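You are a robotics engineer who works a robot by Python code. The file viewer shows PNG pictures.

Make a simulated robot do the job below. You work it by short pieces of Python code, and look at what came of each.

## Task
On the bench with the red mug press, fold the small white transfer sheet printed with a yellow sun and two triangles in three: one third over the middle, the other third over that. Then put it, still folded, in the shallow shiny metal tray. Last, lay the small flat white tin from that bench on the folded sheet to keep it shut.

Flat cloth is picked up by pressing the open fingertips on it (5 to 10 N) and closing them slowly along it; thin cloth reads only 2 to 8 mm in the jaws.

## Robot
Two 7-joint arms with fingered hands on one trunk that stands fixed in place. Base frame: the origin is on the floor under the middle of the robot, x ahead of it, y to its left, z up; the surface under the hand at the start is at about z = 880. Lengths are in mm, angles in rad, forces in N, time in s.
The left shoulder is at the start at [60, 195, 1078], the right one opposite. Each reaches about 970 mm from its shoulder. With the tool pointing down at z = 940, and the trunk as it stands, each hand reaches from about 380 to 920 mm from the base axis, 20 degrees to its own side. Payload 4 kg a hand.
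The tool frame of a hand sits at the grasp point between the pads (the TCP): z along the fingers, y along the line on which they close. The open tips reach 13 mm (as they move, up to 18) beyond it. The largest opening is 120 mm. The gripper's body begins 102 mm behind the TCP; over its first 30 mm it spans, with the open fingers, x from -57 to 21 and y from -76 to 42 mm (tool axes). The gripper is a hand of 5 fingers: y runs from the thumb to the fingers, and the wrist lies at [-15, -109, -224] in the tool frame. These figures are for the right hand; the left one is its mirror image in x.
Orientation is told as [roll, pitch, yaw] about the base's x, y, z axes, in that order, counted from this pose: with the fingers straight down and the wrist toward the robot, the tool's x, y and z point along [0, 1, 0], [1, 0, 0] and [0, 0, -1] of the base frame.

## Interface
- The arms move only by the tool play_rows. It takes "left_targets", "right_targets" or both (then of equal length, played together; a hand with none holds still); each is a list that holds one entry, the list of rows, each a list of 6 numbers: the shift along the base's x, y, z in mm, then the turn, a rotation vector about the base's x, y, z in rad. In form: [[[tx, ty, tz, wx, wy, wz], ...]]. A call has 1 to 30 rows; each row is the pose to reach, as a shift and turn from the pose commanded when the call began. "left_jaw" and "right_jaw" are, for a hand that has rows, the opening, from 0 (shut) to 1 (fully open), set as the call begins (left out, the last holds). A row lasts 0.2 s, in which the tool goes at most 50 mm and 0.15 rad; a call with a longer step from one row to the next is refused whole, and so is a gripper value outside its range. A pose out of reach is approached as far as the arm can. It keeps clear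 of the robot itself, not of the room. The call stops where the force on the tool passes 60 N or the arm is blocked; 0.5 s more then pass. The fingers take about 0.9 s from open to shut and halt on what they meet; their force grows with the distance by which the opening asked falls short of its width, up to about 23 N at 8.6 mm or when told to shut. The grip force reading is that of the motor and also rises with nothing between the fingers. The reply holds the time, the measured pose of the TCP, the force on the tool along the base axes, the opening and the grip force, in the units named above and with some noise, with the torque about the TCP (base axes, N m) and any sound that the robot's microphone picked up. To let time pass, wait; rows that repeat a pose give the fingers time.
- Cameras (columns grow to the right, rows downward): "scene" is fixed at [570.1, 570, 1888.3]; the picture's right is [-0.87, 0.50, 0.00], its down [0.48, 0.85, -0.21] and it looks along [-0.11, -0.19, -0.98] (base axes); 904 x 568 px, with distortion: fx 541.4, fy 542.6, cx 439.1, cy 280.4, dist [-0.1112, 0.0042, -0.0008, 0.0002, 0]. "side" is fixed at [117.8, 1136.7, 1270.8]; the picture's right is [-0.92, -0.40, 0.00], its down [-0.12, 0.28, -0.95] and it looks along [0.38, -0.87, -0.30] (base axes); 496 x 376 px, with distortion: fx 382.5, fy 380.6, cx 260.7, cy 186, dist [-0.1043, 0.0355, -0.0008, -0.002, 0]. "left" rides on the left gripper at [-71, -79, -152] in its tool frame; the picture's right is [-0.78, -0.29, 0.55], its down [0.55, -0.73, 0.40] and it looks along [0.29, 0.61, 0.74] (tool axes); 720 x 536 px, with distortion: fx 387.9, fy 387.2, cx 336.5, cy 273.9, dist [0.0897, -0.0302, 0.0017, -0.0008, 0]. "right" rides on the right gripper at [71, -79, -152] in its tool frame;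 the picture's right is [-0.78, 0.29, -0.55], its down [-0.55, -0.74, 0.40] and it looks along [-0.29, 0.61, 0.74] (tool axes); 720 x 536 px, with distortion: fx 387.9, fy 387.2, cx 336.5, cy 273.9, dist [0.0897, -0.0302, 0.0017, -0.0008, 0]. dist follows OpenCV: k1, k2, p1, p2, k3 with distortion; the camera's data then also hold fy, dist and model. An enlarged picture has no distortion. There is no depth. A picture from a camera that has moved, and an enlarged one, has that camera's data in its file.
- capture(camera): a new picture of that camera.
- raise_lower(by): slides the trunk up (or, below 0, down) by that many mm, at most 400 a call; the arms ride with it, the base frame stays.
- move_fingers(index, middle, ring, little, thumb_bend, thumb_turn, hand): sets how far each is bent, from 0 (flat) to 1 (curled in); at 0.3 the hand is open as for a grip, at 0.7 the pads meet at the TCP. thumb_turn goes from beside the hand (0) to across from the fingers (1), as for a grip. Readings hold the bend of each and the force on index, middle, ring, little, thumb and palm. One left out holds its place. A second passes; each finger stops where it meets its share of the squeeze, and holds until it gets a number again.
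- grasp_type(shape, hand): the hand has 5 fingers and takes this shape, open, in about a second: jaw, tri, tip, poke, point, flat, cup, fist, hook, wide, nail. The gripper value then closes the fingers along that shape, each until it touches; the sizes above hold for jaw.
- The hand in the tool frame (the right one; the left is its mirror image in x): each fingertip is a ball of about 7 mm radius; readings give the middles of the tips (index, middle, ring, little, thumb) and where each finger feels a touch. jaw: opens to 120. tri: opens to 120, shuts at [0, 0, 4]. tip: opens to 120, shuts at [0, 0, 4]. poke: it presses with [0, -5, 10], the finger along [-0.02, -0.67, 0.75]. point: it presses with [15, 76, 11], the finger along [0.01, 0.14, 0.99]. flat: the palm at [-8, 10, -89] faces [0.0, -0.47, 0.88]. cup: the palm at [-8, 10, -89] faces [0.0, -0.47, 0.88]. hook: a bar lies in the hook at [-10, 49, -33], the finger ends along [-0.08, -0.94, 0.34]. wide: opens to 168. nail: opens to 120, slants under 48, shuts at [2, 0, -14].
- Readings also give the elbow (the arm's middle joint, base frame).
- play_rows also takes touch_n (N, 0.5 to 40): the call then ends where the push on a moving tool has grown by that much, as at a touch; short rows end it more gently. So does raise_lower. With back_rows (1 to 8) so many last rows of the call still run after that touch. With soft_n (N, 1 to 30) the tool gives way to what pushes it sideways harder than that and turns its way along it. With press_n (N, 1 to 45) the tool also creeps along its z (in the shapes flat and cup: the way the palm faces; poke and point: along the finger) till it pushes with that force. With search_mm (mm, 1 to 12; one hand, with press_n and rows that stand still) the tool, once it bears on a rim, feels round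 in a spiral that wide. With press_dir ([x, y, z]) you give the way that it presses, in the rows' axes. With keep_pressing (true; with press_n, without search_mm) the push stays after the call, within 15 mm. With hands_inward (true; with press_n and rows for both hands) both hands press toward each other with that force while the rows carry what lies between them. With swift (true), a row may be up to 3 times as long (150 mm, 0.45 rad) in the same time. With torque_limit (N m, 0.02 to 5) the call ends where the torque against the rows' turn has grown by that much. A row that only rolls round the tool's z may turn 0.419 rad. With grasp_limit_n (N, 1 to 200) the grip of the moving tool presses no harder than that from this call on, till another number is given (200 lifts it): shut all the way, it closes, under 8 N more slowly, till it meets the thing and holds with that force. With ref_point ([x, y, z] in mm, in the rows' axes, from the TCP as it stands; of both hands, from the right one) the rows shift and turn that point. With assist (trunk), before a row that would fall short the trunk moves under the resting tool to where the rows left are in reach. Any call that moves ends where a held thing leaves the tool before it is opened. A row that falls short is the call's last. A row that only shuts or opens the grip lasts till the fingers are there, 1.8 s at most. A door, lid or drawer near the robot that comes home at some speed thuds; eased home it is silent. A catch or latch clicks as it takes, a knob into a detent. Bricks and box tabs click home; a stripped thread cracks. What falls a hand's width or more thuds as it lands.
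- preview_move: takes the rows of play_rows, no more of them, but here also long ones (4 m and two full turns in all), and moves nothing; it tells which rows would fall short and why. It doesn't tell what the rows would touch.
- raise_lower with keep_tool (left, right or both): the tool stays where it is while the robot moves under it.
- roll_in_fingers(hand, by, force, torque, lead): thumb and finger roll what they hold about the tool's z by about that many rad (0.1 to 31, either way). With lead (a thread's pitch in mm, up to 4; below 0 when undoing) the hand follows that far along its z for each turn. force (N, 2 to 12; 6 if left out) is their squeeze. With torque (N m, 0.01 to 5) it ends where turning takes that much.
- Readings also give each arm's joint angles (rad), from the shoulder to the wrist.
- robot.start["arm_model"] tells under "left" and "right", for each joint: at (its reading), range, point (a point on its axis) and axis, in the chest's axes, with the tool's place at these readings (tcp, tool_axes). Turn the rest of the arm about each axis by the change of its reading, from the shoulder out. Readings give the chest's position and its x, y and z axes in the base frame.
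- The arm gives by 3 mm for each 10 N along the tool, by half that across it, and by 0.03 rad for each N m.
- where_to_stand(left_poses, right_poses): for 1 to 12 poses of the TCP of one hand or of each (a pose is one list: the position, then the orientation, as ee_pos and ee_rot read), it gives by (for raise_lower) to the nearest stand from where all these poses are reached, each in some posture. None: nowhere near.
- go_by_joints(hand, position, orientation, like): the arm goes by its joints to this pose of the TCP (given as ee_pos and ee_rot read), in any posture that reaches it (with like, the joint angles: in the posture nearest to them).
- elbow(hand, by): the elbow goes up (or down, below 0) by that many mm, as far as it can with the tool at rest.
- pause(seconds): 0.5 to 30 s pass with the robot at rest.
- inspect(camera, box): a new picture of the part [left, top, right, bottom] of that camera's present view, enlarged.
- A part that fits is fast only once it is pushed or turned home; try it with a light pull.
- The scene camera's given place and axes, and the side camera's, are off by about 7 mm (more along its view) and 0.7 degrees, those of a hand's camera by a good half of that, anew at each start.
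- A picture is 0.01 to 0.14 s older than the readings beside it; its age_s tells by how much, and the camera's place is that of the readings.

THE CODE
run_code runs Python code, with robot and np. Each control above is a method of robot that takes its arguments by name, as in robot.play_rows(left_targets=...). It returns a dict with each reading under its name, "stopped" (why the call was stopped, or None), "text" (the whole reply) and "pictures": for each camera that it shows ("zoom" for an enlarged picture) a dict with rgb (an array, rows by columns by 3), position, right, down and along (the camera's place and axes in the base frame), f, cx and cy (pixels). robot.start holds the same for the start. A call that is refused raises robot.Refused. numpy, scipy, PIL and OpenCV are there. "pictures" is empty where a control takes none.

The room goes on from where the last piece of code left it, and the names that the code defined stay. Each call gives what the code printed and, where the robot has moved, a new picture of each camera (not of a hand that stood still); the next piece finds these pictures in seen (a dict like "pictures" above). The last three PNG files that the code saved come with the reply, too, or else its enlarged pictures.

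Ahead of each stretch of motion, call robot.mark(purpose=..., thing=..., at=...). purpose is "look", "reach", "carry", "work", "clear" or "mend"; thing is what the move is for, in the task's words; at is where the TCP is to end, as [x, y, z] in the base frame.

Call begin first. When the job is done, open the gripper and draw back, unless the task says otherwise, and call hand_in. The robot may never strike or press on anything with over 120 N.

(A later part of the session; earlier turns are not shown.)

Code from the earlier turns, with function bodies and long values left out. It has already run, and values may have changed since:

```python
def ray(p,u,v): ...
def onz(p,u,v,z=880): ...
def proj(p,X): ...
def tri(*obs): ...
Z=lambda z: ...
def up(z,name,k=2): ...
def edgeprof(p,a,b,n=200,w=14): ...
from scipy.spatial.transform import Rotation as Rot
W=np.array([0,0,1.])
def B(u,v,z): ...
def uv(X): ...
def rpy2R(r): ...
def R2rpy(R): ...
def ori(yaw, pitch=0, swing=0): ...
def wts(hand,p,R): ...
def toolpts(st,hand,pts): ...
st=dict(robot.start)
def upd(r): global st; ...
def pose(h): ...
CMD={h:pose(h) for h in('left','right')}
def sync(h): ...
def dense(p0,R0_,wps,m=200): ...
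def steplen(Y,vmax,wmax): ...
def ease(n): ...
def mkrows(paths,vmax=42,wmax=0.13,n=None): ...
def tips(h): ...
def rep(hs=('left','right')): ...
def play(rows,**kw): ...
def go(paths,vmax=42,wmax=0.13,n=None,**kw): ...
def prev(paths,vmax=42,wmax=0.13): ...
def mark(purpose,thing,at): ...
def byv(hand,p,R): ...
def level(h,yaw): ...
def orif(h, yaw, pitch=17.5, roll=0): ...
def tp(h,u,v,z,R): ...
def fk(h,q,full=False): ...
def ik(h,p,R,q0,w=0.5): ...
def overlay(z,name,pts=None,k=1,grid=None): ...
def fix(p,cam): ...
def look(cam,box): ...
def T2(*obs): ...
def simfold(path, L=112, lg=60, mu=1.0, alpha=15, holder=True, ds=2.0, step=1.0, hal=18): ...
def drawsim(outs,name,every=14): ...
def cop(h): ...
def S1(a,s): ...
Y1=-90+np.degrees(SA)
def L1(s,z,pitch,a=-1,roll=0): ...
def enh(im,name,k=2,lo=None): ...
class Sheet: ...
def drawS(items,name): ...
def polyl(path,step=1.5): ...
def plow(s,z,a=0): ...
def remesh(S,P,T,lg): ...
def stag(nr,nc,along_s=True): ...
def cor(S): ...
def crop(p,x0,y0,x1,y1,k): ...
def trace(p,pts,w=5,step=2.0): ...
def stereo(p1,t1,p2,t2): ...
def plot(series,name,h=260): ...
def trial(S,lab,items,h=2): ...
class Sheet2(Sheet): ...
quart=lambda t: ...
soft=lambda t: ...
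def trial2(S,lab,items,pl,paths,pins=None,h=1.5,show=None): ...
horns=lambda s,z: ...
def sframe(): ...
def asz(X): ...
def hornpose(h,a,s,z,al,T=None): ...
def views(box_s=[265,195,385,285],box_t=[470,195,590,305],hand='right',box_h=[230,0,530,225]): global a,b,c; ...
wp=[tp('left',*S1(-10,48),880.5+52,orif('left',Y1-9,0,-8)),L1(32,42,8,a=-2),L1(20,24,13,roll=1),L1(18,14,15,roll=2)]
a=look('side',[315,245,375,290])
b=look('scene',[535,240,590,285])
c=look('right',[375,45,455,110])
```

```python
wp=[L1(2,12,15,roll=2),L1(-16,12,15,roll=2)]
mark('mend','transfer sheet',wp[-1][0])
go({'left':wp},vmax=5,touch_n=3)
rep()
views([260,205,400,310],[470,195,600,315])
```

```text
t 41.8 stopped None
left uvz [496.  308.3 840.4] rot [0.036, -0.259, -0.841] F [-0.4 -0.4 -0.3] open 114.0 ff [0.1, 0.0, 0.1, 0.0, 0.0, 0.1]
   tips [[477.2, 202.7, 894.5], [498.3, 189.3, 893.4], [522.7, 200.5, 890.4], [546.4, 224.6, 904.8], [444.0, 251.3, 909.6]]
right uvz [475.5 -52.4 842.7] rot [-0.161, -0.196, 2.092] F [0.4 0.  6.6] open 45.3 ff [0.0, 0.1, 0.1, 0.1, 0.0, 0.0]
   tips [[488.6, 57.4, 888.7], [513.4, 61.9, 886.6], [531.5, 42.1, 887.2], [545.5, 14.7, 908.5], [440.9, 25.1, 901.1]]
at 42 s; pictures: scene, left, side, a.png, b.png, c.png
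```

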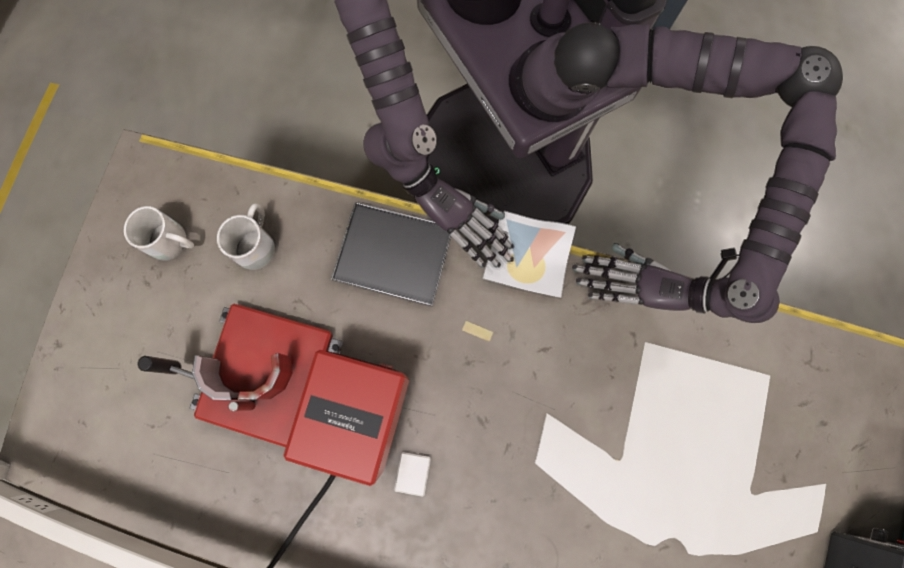

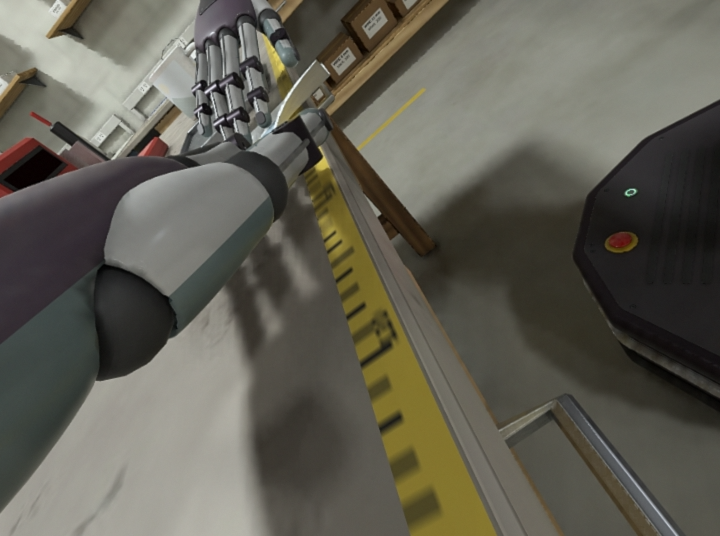

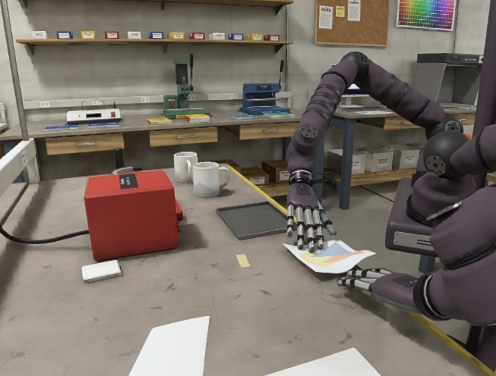

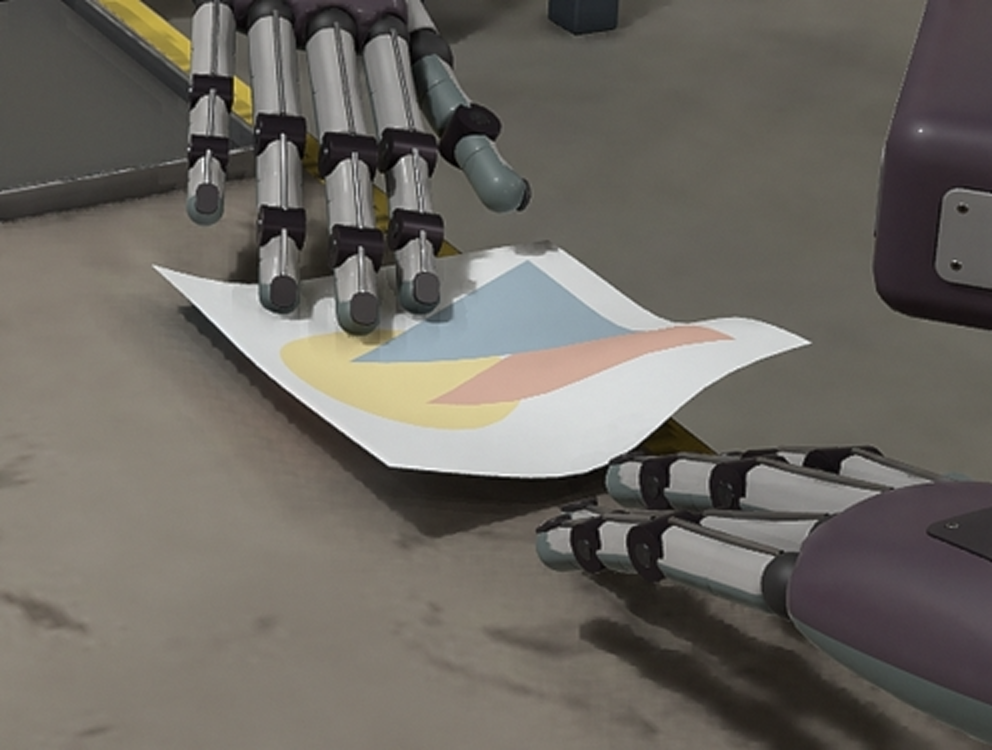

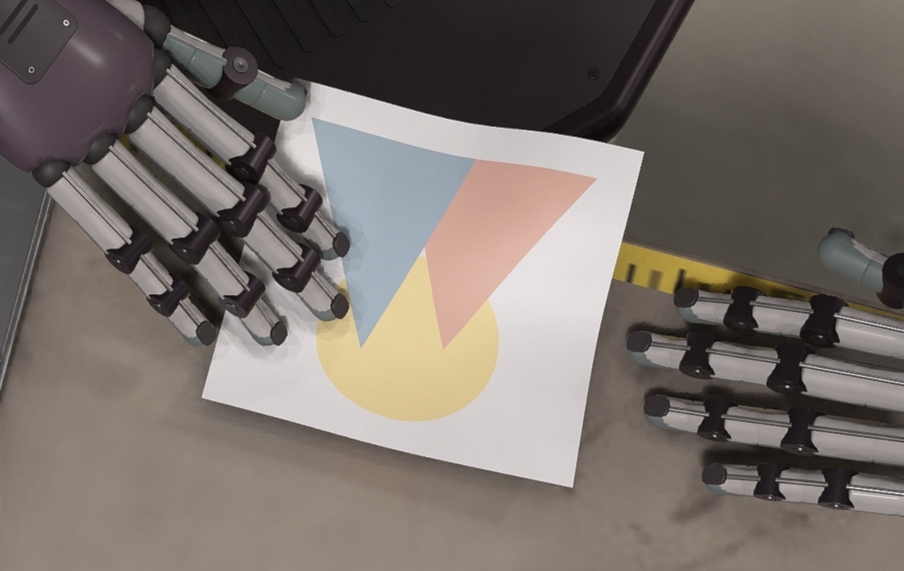

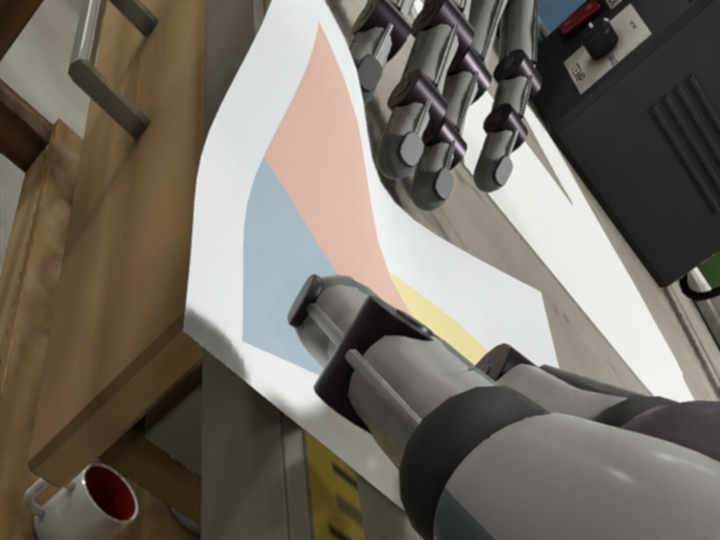

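```python
print('nearL',T2((b,644,152),(a,811/2,342/2)))
print('farL',T2((b,573,487.5),(a,389/2,466/2)))
print('farR',T2((b,201.5,397.5),(a,152/2,264/2)))
print('blue',T2((b,312,118),(a,532/2,261/2)),'red',T2((b,597,178.5),(a,734/2,338/2)),'join',T2((b,476,159.5),(a,632/2,331/2)))
print('tips',T2((b,361,349),(a,350/2,361/2)),T2((b,444,349),(a,427/2,403/2)))
ta=trace(a,np.array([(392,467),(470,473),(550,477),(600,467),(640,443),(690,398),(740,368),(808,344)])/2,w=2.5,step=1.5)
tb=trace(b,[(573,486),(585,420),(600,340),(620,255),(643,153)],w=5)
print(stereo(a,ta,b,tb)[::12])
```

```text
nearL (array([424.7, 167.5, 912.2]), [1.4, 1.4])
farL (array([564. , 171. , 903.4]), [1.2, 1.2])
farR (array([565.9,  21.1, 895.1]), [0.7, 0.7])
blue (array([434. ,  36.7, 879.7]), [1.5, 1.5]) red (array([439.5, 152.1, 908.8]), [1.2, 1.2]) join (array([438.8, 104.7, 888.4]), [0.6, 0.6])
tips (array([525.4,  79.2, 881.5]), [1.2, 1.2]) (array([516.9, 111.6, 882.1]), [1.1, 1.1])
[[561.1 170.  902.6]
 [549.8 169.9 899.2]
 [538.4 169.9 895.6]
 [526.7 169.8 892.2]
 [514.8 169.6 889.2]
 [503.  169.4 887.5]
 [491.7 169.1 888.2]
 [481.4 168.6 891.7]
 [472.5 168.  897.1]
 [463.4 167.4 902.6]
 [453.4 167.1 906.8]
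 [442.5 166.8 909.6]
 [430.9 166.8 911.2]]
at 42 s; pictures: none, as the robot has not moved
```

```python
mark('reach','transfer sheet',B(560,180,900))
r=upd(robot.move_fingers(hand='left',thumb_bend=0.1))
print(st['left_fingertips'],st['left_bend']);rep(['left'])
b=look('scene',[560,200,720,330]);overlay(b,'b.png')
```

```text
[[-12.0, 116.8, -25.5], [9.7, 128.3, -20.5], [33.4, 115.4, -20.0], [56.5, 94.6, -39.5], [-122.2, -1.5, -81.8]] [0.0, 0.0, 0.01, 0.0, 0.35, 0.05]
t 43.3 stopped None
left uvz [495.7 308.6 840.6] rot [0.036, -0.259, -0.843] F [0.4 0.8 0. ] open 156.1 ff [0.0, 0.0, 0.1, 0.1, 0.0, 0.0]
   tips [[476.7, 203.0, 894.7], [497.8, 189.6, 893.6], [522.2, 200.8, 890.6], [546.0, 224.7, 905.0], [372.0, 337.0, 915.0]]
at 43 s; pictures: scene, left, side, b.png
```

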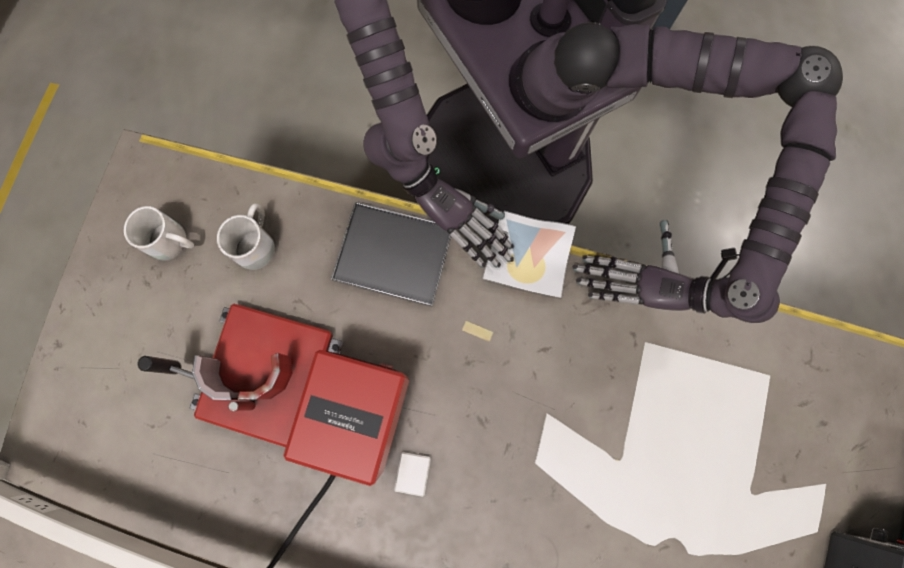

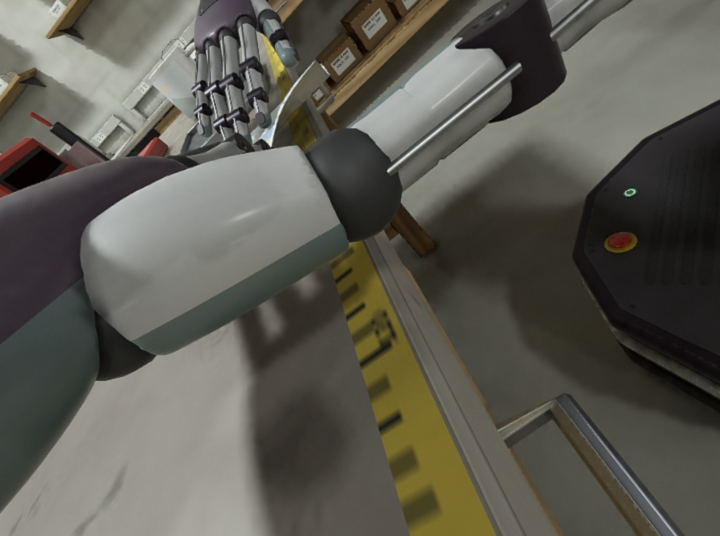

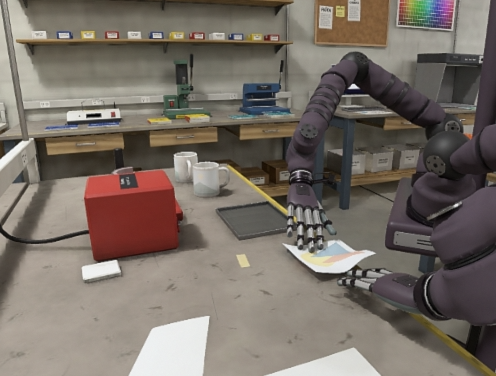

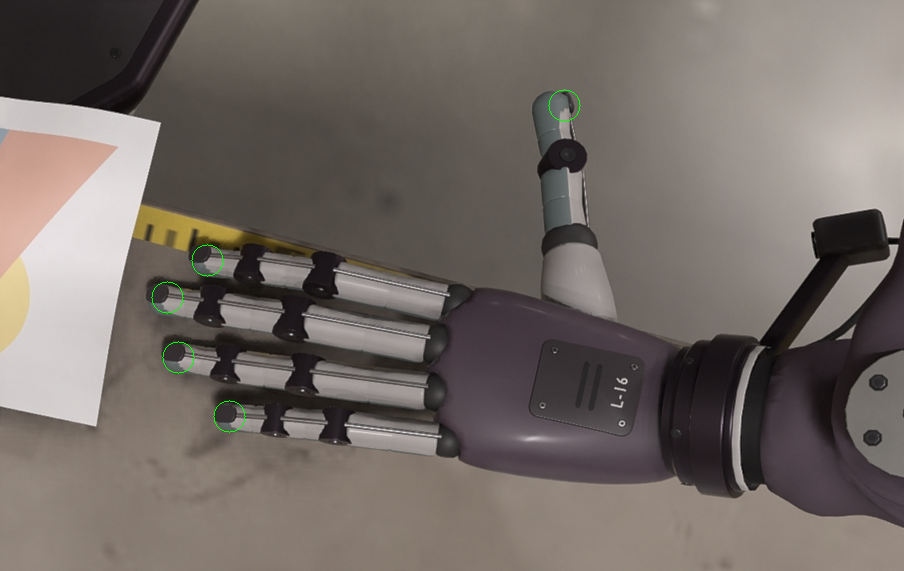

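```python
FLAT={'right':np.array([[12.2,117.3,-26.1],[-11.1,128.5,-20.3],[-33.3,119.4,-25.4],[-57.1,94.3,-39.7],[45.8,75.9,-52.5]])}
def fp(h,pt,u,v,z,R): return (B(u,v,z)-R@np.array(pt,float),R)
LI=np.array(st['left_fingertips'][0]);RLi=FLAT['right'][3]
RLb=orif('left',-90,20,2);RRb=orif('right',86,27,0)
pl=[fp('left',LI,477,196,915,orif('left',-92,15,2)),fp('left',LI,477,140,935,orif('left',-91,17,2)),fp('left',LI,477,62,925,RLb),fp('left',LI,477,55,906,RLb)]
print([uv(pl[-1][0]+RLb@np.array(t)) for t in st['left_fingertips']])
p0,R_=CMD['right']=pose('right')
pr=[(p0+B(-2,0,22),R_),fp('right',RLi,470,30,935,orif('right',79,18,5)),fp('right',RLi,400,75,905,orif('right',85,25,1)),fp('right',RLi,392,110,868,RRb)]
prev({'left':pl,'right':pr},vmax=25)
rows=mkrows({'left':pl,'right':pr},vmax=25)
def rowpts(h,x,pts): R=Rot.from_rotvec(x[3:]).as_matrix()@CMD[h][1];return [uv(CMD[h][0]+x[:3]+R@np.array(t,float)) for t in pts]
for x,y in zip(rows['left'],rows['right']): print(*rowpts('left',x,[st['left_fingertips'][i] for i in(1,4)]),'|',*rowpts('right',y,[FLAT['right'][i] for i in(1,3,4)]+[[71,-79,-152]]))
pr2=pr+[fp('right',RLi,405,115,852,RRb),fp('right',RLi,430,115,852,RRb),fp('right',RLi,432,115,880,RRb),fp('right',RLi,462,115,914,RRb),fp('right',RLi,505,115,895,RRb)]
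prev({'right':pr2},vmax=25)
```

```text
[array([477.,  55., 906.]), array([498.7,  42.5, 906. ]), array([522.6,  54.4, 901.9]), array([545.3,  80.6, 914. ]), array([366.4, 185.4, 914.6])]
12 right hand would fall short: row 9, 10, 11, 12 (row 9: the arm would meet the robot's body; short by 15.0 mm and 0.017 rad; the last pose is in reach with the trunk moved by -50.0 mm; with assist the robot looks for a place from which the rows are in reach)
left fingertips at the last pose, as now bent (base frame): [[298.0, 376.0, 907.0], [323.0, 382.0, 906.0], [330.0, 407.0, 902.0], [327.0, 442.0, 914.0], [127.0, 390.0, 915.0]]
right fingertips at the last pose, as now bent (base frame): [[130.0, 328.0, 859.0], [138.0, 351.0, 858.0], [163.0, 356.0, 851.0], [199.0, 353.0, 863.0], [136.0, 269.0, 867.0]]
[498.9 188.3 900.7] [372.7 335.3 921.7] | [514.5  63.1 897.1] [545.2  14.7 916.4] [440.7  25.  909.1] [ 356.8 -128.7  971.3]
[498.3 184.1 912.2] [370.9 330.1 933.2] | [510.9  63.2 911.3] [541.7  14.8 930.5] [437.2  25.1 923.2] [ 353.6 -128.9  985.2]
[498.3 169.2 922.8] [369.6 314.2 942.9] | [483.6  67.1 915.4] [516.5  19.2 932.2] [411.6  25.6 926.6] [ 334.9 -134.   983. ]
[498.4 152.  929.3] [369.1 296.7 947.8] | [456.4  71.6 919.7] [491.5  24.4 933.8] [386.3  26.6 929.9] [ 317.2 -138.5  980. ]
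[498.5 134.4 933.5] [368.7 278.9 950.2] | [430.   77.3 923.5] [467.2  30.9 935. ] [361.9  29.1 932.7] [ 300.2 -140.6  976.4]
[498.6 116.6 934.9] [368.1 260.7 949.9] | [405.9  85.6 922.6] [444.9  40.2 931.8] [339.7  34.7 930.9] [ 284.5 -138.6  968.8]
[498.6  98.9 935. ] [367.6 242.7 948.1] | [384.5  95.6 917.5] [424.9  51.1 924.6] [320.   42.4 924.9] [ 270.6 -133.7  957.5]
[498.7  81.4 933.9] [367.1 224.8 945.1] | [366.6 107.4 909.2] [408.2  63.9 914.4] [303.6  52.4 915.8] [ 259.3 -125.9  943.4]
[498.7  64.1 931.1] [366.7 207.2 940.6] | [355.8 122.1 897.7] [398.3  79.2 901.2] [293.9  65.8 903.5] [ 253.1 -114.   926.7]
[498.7  48.2 923.5] [366.4 191.1 932.1] | [350.6 137.3 882.8] [393.6  94.8 885.3] [289.3  80.2 888. ] [ 250.6 -100.4  908.2]
[498.7  43.8 912. ] [366.4 186.8 920.6] | [349.  147.3 871.9] [392.1 104.9 873.8] [287.9  90.  876.8] [249.9 -90.9 895.6]
[498.7  42.5 906. ] [366.4 185.4 914.6] | [348.9 152.4 866.2] [392. 110. 868.] [287.8  95.  871.1] [249.9 -86.  889.4]
19 right hand would fall short: row 9, 10, 11 (row 9: the arm would meet the robot's body; short by 19.0 mm and 0.017 rad; another posture of the arm reaches the last pose; with assist the robot looks for a place from which the rows are in reach)
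right fingertips at the last pose, as now bent (base frame): [[206.0, 411.0, 886.0], [214.0, 435.0, 885.0], [239.0, 440.0, 878.0], [275.0, 437.0, 890.0], [212.0, 352.0, 894.0]]
at 43 s; pictures: scene, side
```

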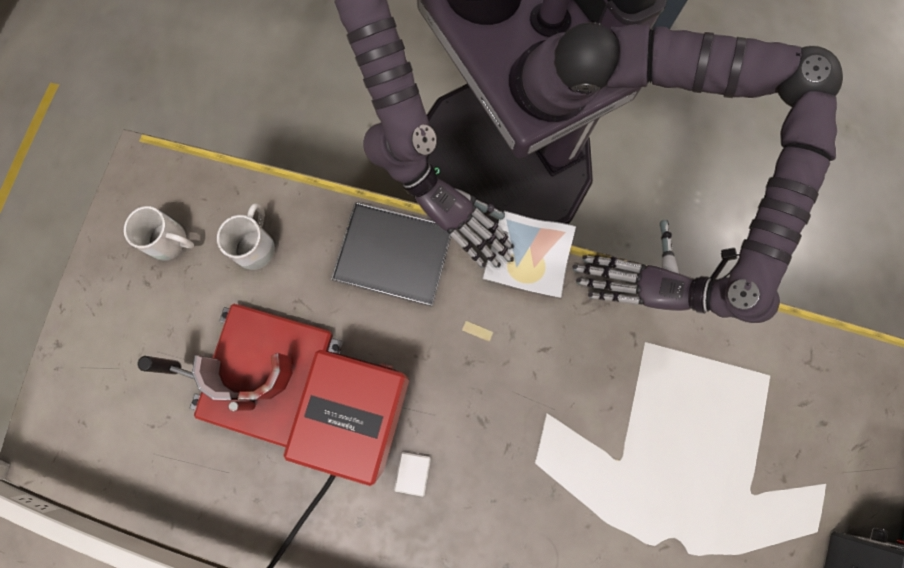

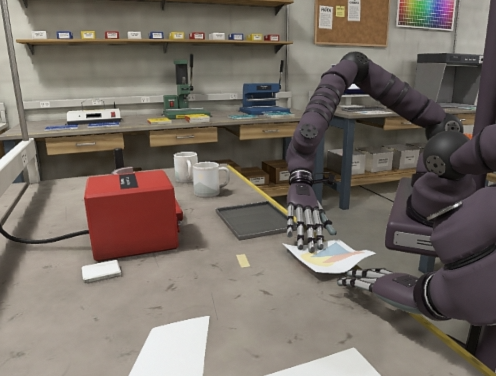

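```python
pl=[fp('left',LI,477,198,920,orif('left',-92,15,2)),fp('left',LI,477,140,965,orif('left',-91,17,2)),fp('left',LI,477,55,990,RLb)]
pr=[(p0+B(-2,0,22),R_),fp('right',RLi,475,45,945,orif('right',79,18,5)),fp('right',RLi,402,113,950,RRb)]
prev({'left':pl,'right':pr},vmax=28)
mark('reach','transfer sheet',pl[-1][0])
go({'left':pl,'right':pr},vmax=28)
mark('reach','transfer sheet',pr[-1][0])
r=upd(robot.grasp_type(shape='flat',hand='right'))
rep()
views([260,205,400,310],[470,185,610,315],hand='left',box_h=[180,0,480,330])
```

```text
9 every row is in reach
left fingertips at the last pose, as now bent (base frame): [[298.0, 376.0, 991.0], [323.0, 382.0, 990.0], [330.0, 407.0, 986.0], [327.0, 442.0, 998.0], [127.0, 390.0, 999.0]]
right fingertips at the last pose, as now bent (base frame): [[135.0, 337.0, 941.0], [143.0, 361.0, 940.0], [168.0, 365.0, 933.0], [204.0, 363.0, 945.0], [141.0, 278.0, 949.0]]
t 45.3 stopped None
left uvz [495.  306.2 860.9] rot [0.037, -0.261, -0.834] F [-0.8 -0.2  0.5] open 196.4 ff [0.0, 0.0, 0.0, 0.0, 0.0, 0.1]
   tips [[476.9, 200.5, 915.2], [498.1, 187.3, 914.1], [522.4, 198.7, 911.2], [546.0, 222.9, 925.5], [370.9, 380.8, 945.1]]
right uvz [468.8 -54.2 856.4] rot [-0.154, -0.185, 2.097] F [ 0.7 -0.7  1. ] open 0.0 ff [0.0, 0.0, 0.0, 0.0, 0.0, 0.0]
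   tips [[482.3, 56.2, 901.9], [507.1, 61.7, 901.0], [523.8, 45.7, 907.9], [539.0, 14.0, 920.9], [434.3, 23.6, 914.4]]
at 45 s; pictures: scene, right, left, side, a.png, b.png, c.png
```

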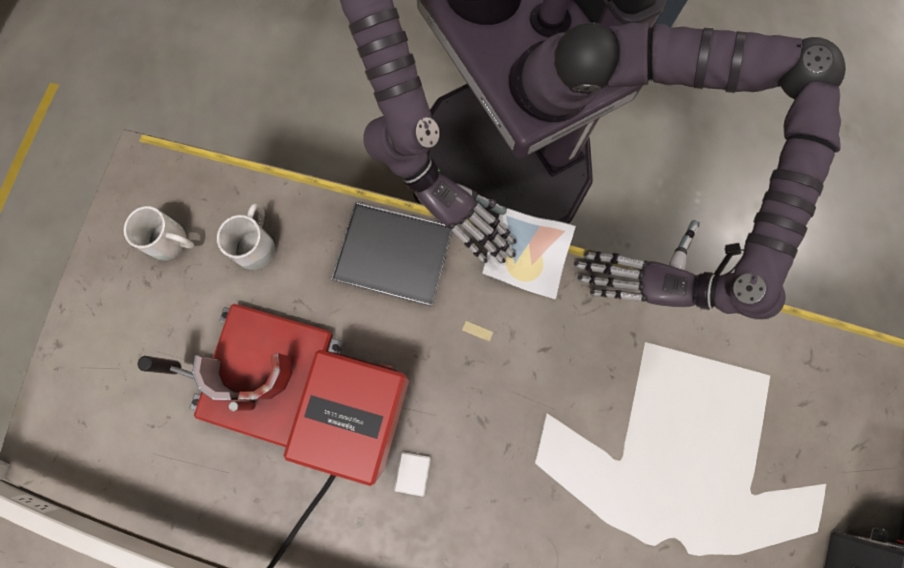

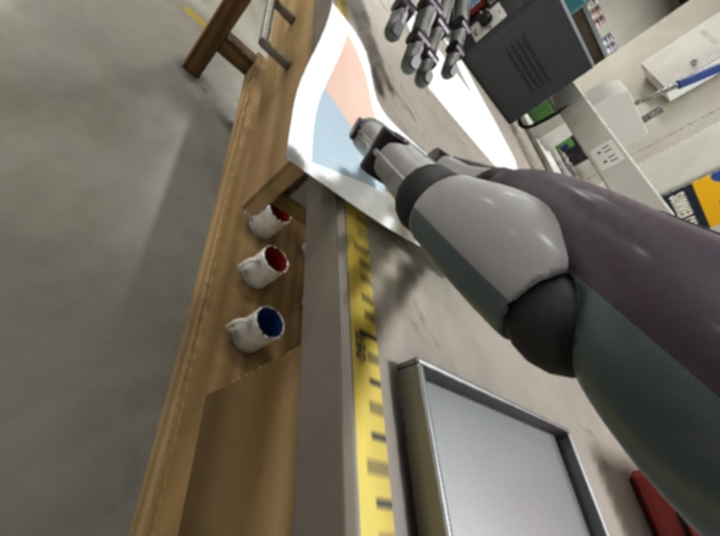

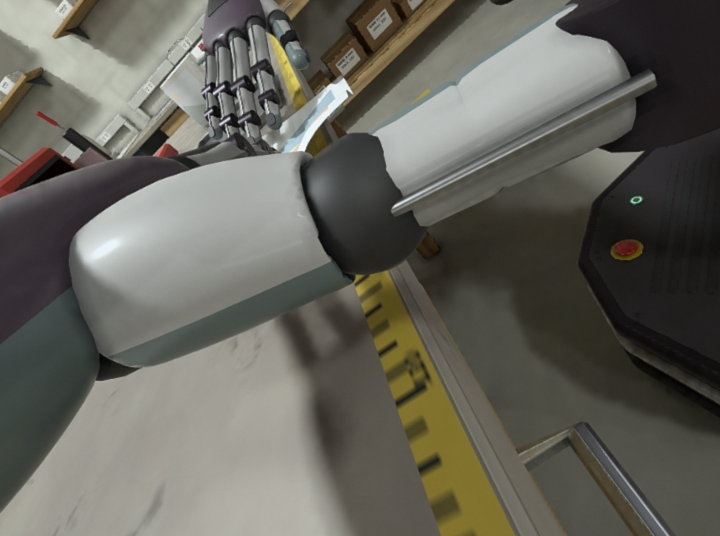

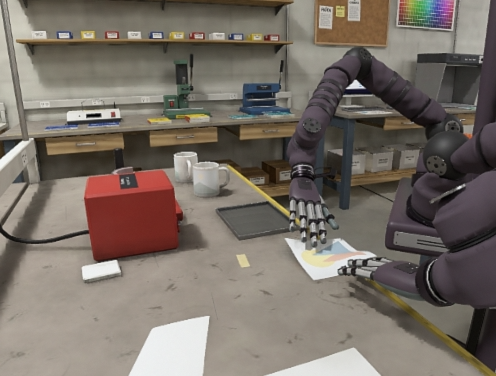

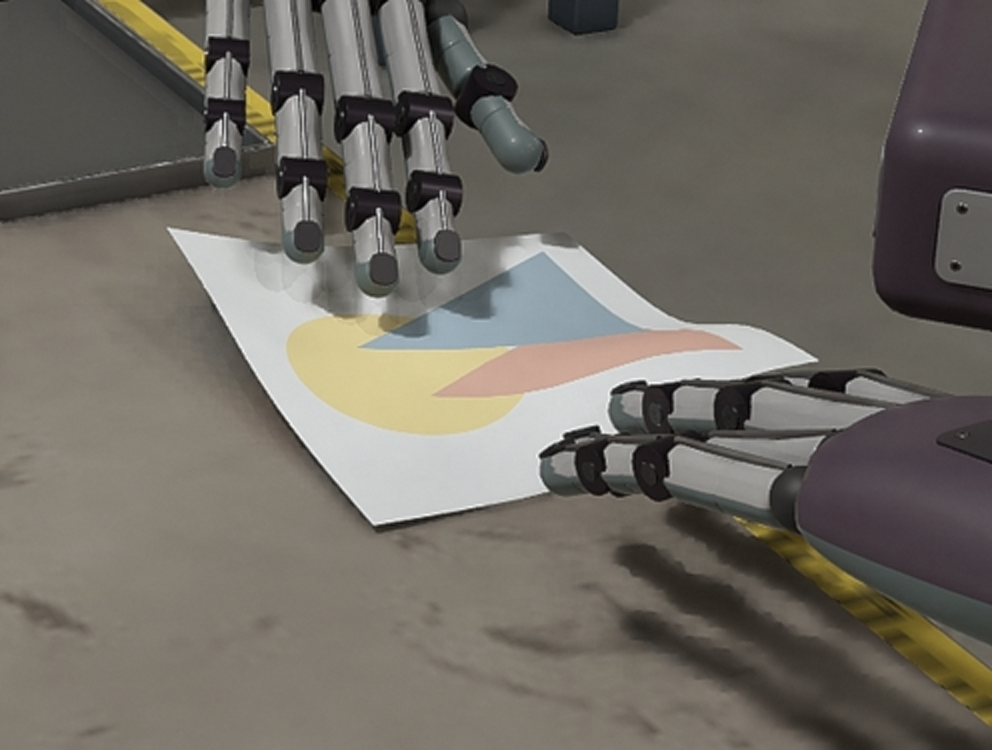

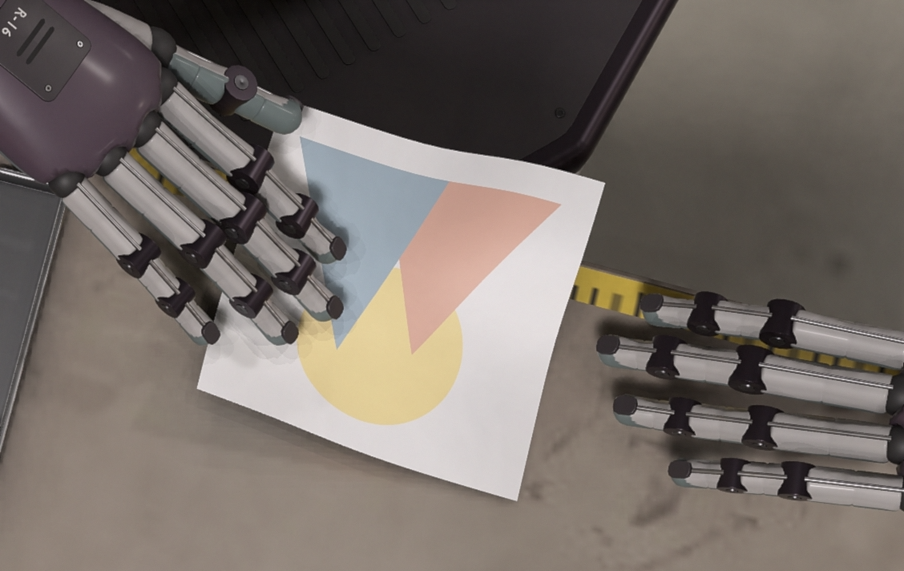

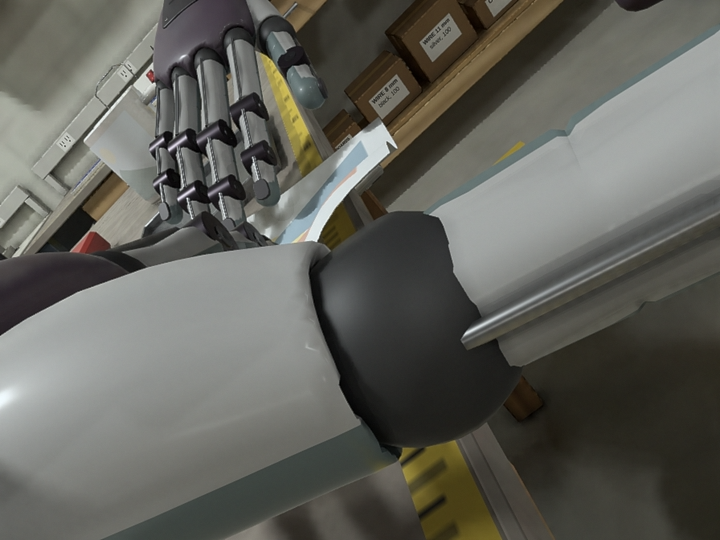

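```python
print('nearL',T2((b,605,183.5),(a,819/2,360/2)),'farL',T2((b,517,500.5),(a,374/2,525/2)),'farR',T2((b,196.5,388),(a,166/2,227/2)))
print('blue',T2((b,300,137),(a,543/2,252/2)),'red',T2((b,561,205),(a,743/2,348/2)),'join',T2((b,449,181),(a,647/2,330/2)))
print('tips',T2((b,336,350),(a,357/2,348/2)),T2((b,412,354),(a,432/2,395/2)))
_play=play
def play(rows,**kw):
    r=_play(rows,**kw)
    if r['stopped']: print('STOP:',r['stopped'])
    return r
sync('left');sync('right')
RLb=orif('left',-92.5,20,2);RRb=orif('right',84,27,0)
pl=[fp('left',LI,478,140,965,orif('left',-92,17,2)),fp('left',LI,475,55,990,RLb)]
pr=[fp('right',RLi,475,45,948,orif('right',79,18,5)),fp('right',RLi,402,113,950,RRb)]
prev({'left':pl,'right':pr},vmax=28)
mark('reach','transfer sheet',pl[-1][0])
go({'left':pl,'right':pr},vmax=28)
rep()
views([260,205,400,310],[470,185,610,315],hand='left',box_h=[180,0,480,330])
```

```text
nearL (array([421.9, 168. , 906.1]), [1.6, 1.6]) farL (array([564.5, 165.4, 882.1]), [1.3, 1.3]) farR (array([559.2,  17.5, 905.5]), [0.4, 0.4])
blue (array([427.7,  34.4, 881. ]), [0.8, 0.8]) red (array([436.1, 151.7, 904.6]), [1.5, 1.5]) join (array([433. , 103.1, 886.6]), [0.2, 0.2])
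tips (array([519.7,  73.4, 882. ]), [1.1, 1.1]) (array([512.3, 106.4, 881.1]), [1.3, 1.3])
9 every row is in reach
left fingertips at the last pose, as now bent (base frame): [[297.0, 373.0, 991.0], [322.0, 378.0, 990.0], [330.0, 404.0, 986.0], [329.0, 439.0, 999.0], [93.0, 429.0, 1004.0]]
right fingertips at the last pose, as now bent (base frame): [[134.0, 342.0, 947.0], [144.0, 366.0, 946.0], [168.0, 371.0, 947.0], [205.0, 364.0, 950.0], [139.0, 282.0, 953.0]]
t 47.7 stopped None
left uvz [494.4 155.4 925.8] rot [0.034, -0.351, -0.84] F [0.6 0.4 0. ] open 196.4 ff [0.1, 0.0, 0.0, 0.0, 0.0, 0.1]
   tips [[476.1, 55.2, 989.5], [497.2, 41.8, 989.5], [521.5, 52.7, 985.3], [545.4, 77.9, 997.2], [371.5, 238.2, 1003.9]]
right uvz [339.3  53.7 870.2] rot [-0.004, -0.465, 2.255] F [-0.1 -0.   0.1] open 0.0 ff [0.0, 0.0, 0.1, 0.0, 0.0, 0.0]
   tips [[337.3, 146.7, 946.1], [360.3, 157.4, 945.6], [380.5, 144.0, 946.3], [402.7, 114.0, 948.2], [298.0, 102.5, 951.0]]
at 48 s; pictures: scene, right, left, side, a.png, b.png, c.png
```

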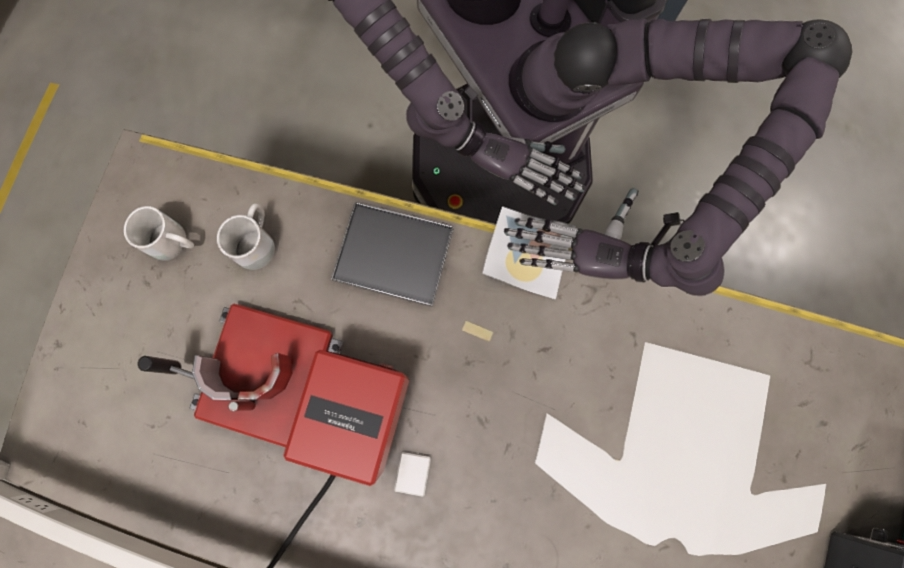

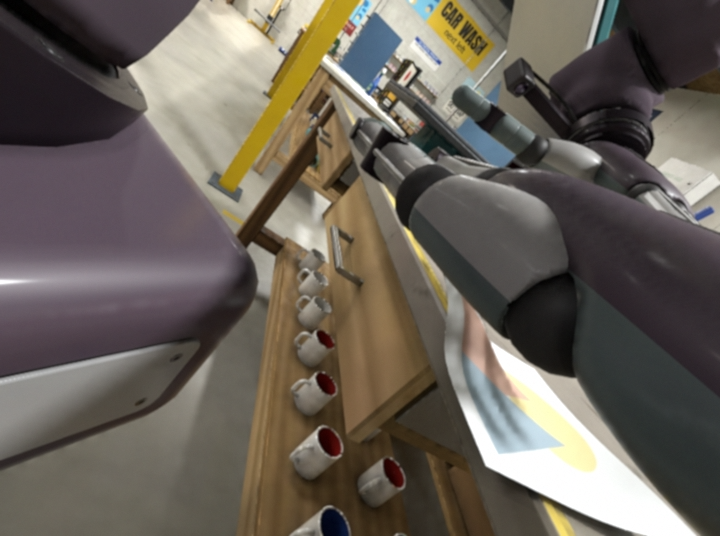

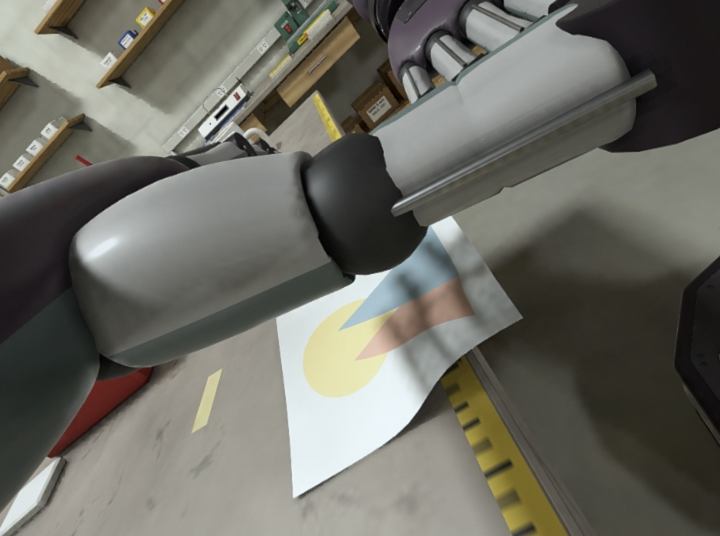

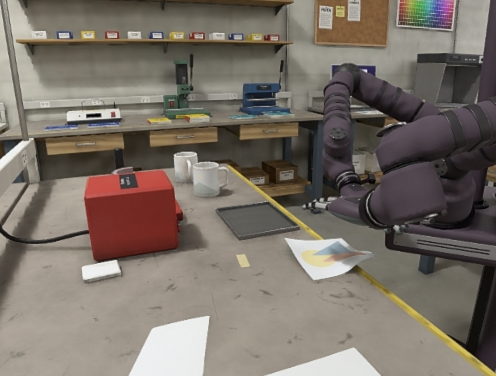

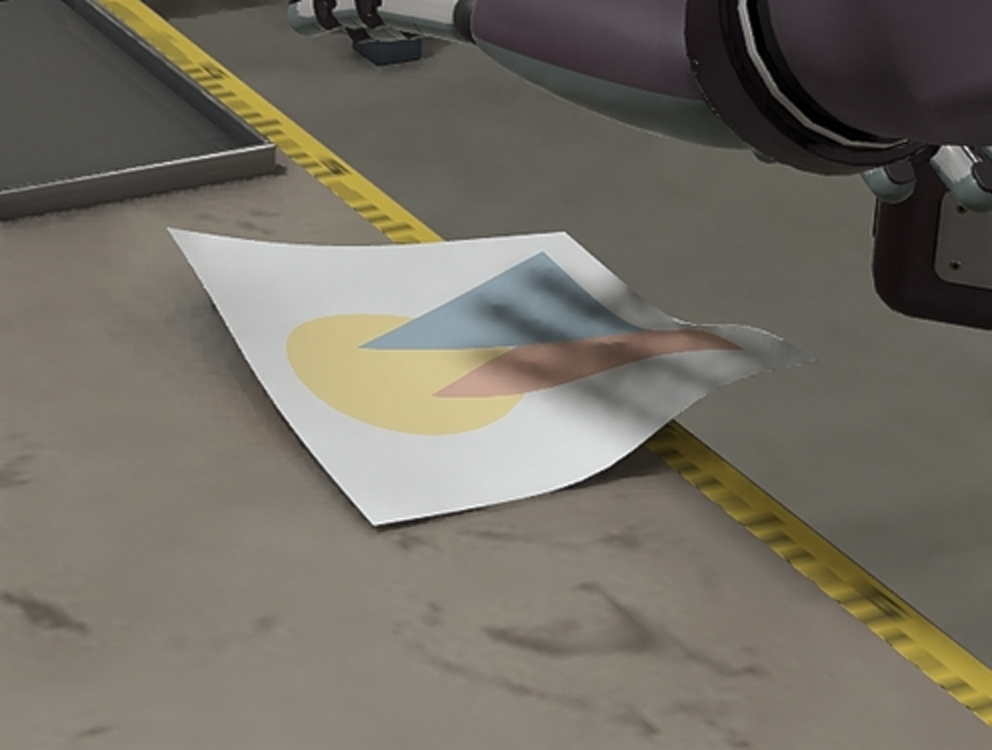

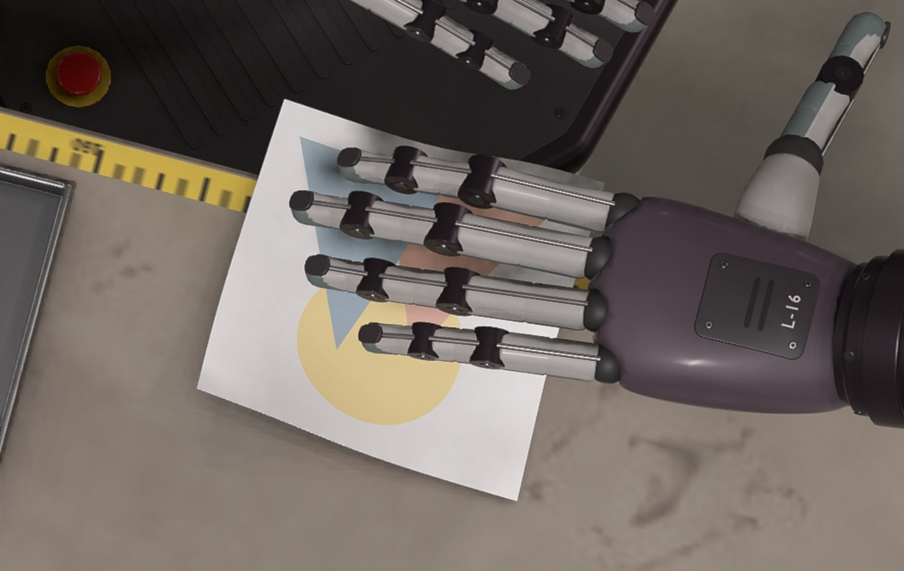

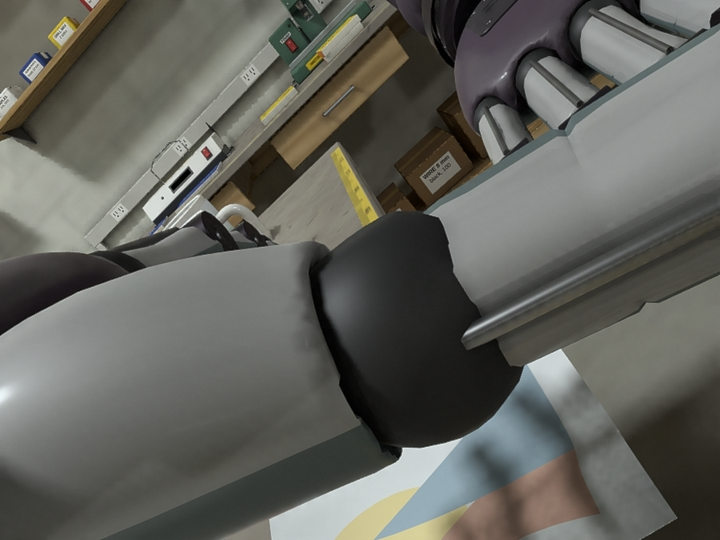

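```python
mark('reach','transfer sheet',pose('left')[0]-80*W)
r=upd(robot.raise_lower(by=-80));print(r['stopped'])
sync('left');sync('right');rep()
wp=[fp('left',LI,471,50,897,RLb),fp('left',LI,471,50,880,RLb)]
mark('reach','transfer sheet',fp('left',LI,471,50,886,RLb)[0])
go({'left':wp},vmax=4,touch_n=5)
rep();print(cop('left'),st['left_bend'],[ (k,st[k]) for k in st if 'touch' in k])
views([250,205,400,317],[470,185,610,315],hand='right',box_h=[280,0,720,330])
```

```text
None
t 49.2 stopped None
left uvz [492.8 155.2 845.6] rot [0.036, -0.35, -0.839] F [-0.1  0.1  0.9] open 196.4 ff [0.0, 0.0, 0.0, 0.0, 0.1, 0.0]
   tips [[474.5, 54.9, 909.2], [495.7, 41.5, 909.2], [520.0, 52.5, 905.1], [543.7, 77.7, 917.0], [369.6, 237.7, 923.5]]
right uvz [339.8  52.5 790.8] rot [-0.004, -0.466, 2.255] F [ 0.2 -0.6 -0.3] open 0.0 ff [0.1, 0.1, 0.0, 0.0, 0.1, 0.0]
   tips [[337.7, 145.5, 866.8], [360.8, 156.2, 866.3], [380.9, 142.8, 867.0], [403.1, 112.8, 868.8], [298.5, 101.3, 871.6]]
STOP: stopped in row 10 (left hand): the force on the tool changed by as much as was asked; the commanded pose now lies on the row's line, as far along as the tool got
t 51.9 stopped stopped in row 10 (left hand): the force on the tool changed by as much as was asked; the commanded pose now lies on the row's line, as far along as the tool got
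left uvz [490.2 149.9 822.7] rot [0.048, -0.362, -0.847] F [0.6 0.4 2.4] open 196.8 ff [0.1, 0.1, 0.1, 0.0, 0.0, 0.0]
   tips [[471.0, 49.1, 888.0], [491.9, 37.0, 887.7], [516.6, 46.8, 887.8], [540.1, 73.2, 895.6], [366.5, 233.9, 898.3]]
right uvz [338.3  53.3 791. ] rot [-0.004, -0.466, 2.255] F [-0.1  0.4  0.1] open 0.0 ff [0.1, 0.1, 0.0, 0.0, 0.1, 0.0]
   tips [[336.3, 146.3, 867.0], [359.3, 156.9, 866.5], [379.4, 143.6, 867.2], [401.6, 113.5, 869.0], [297.0, 102.0, 871.8]]
(array([0.6, 0.4, 2.4]), np.float64(531.8768819737562), np.float64(55.22798588892438)) [0.0, 0.0, 0.0, 0.0, 0.06, 0.05] []
at 52 s; pictures: scene, right, left, side, a.png, b.png, c.png
```

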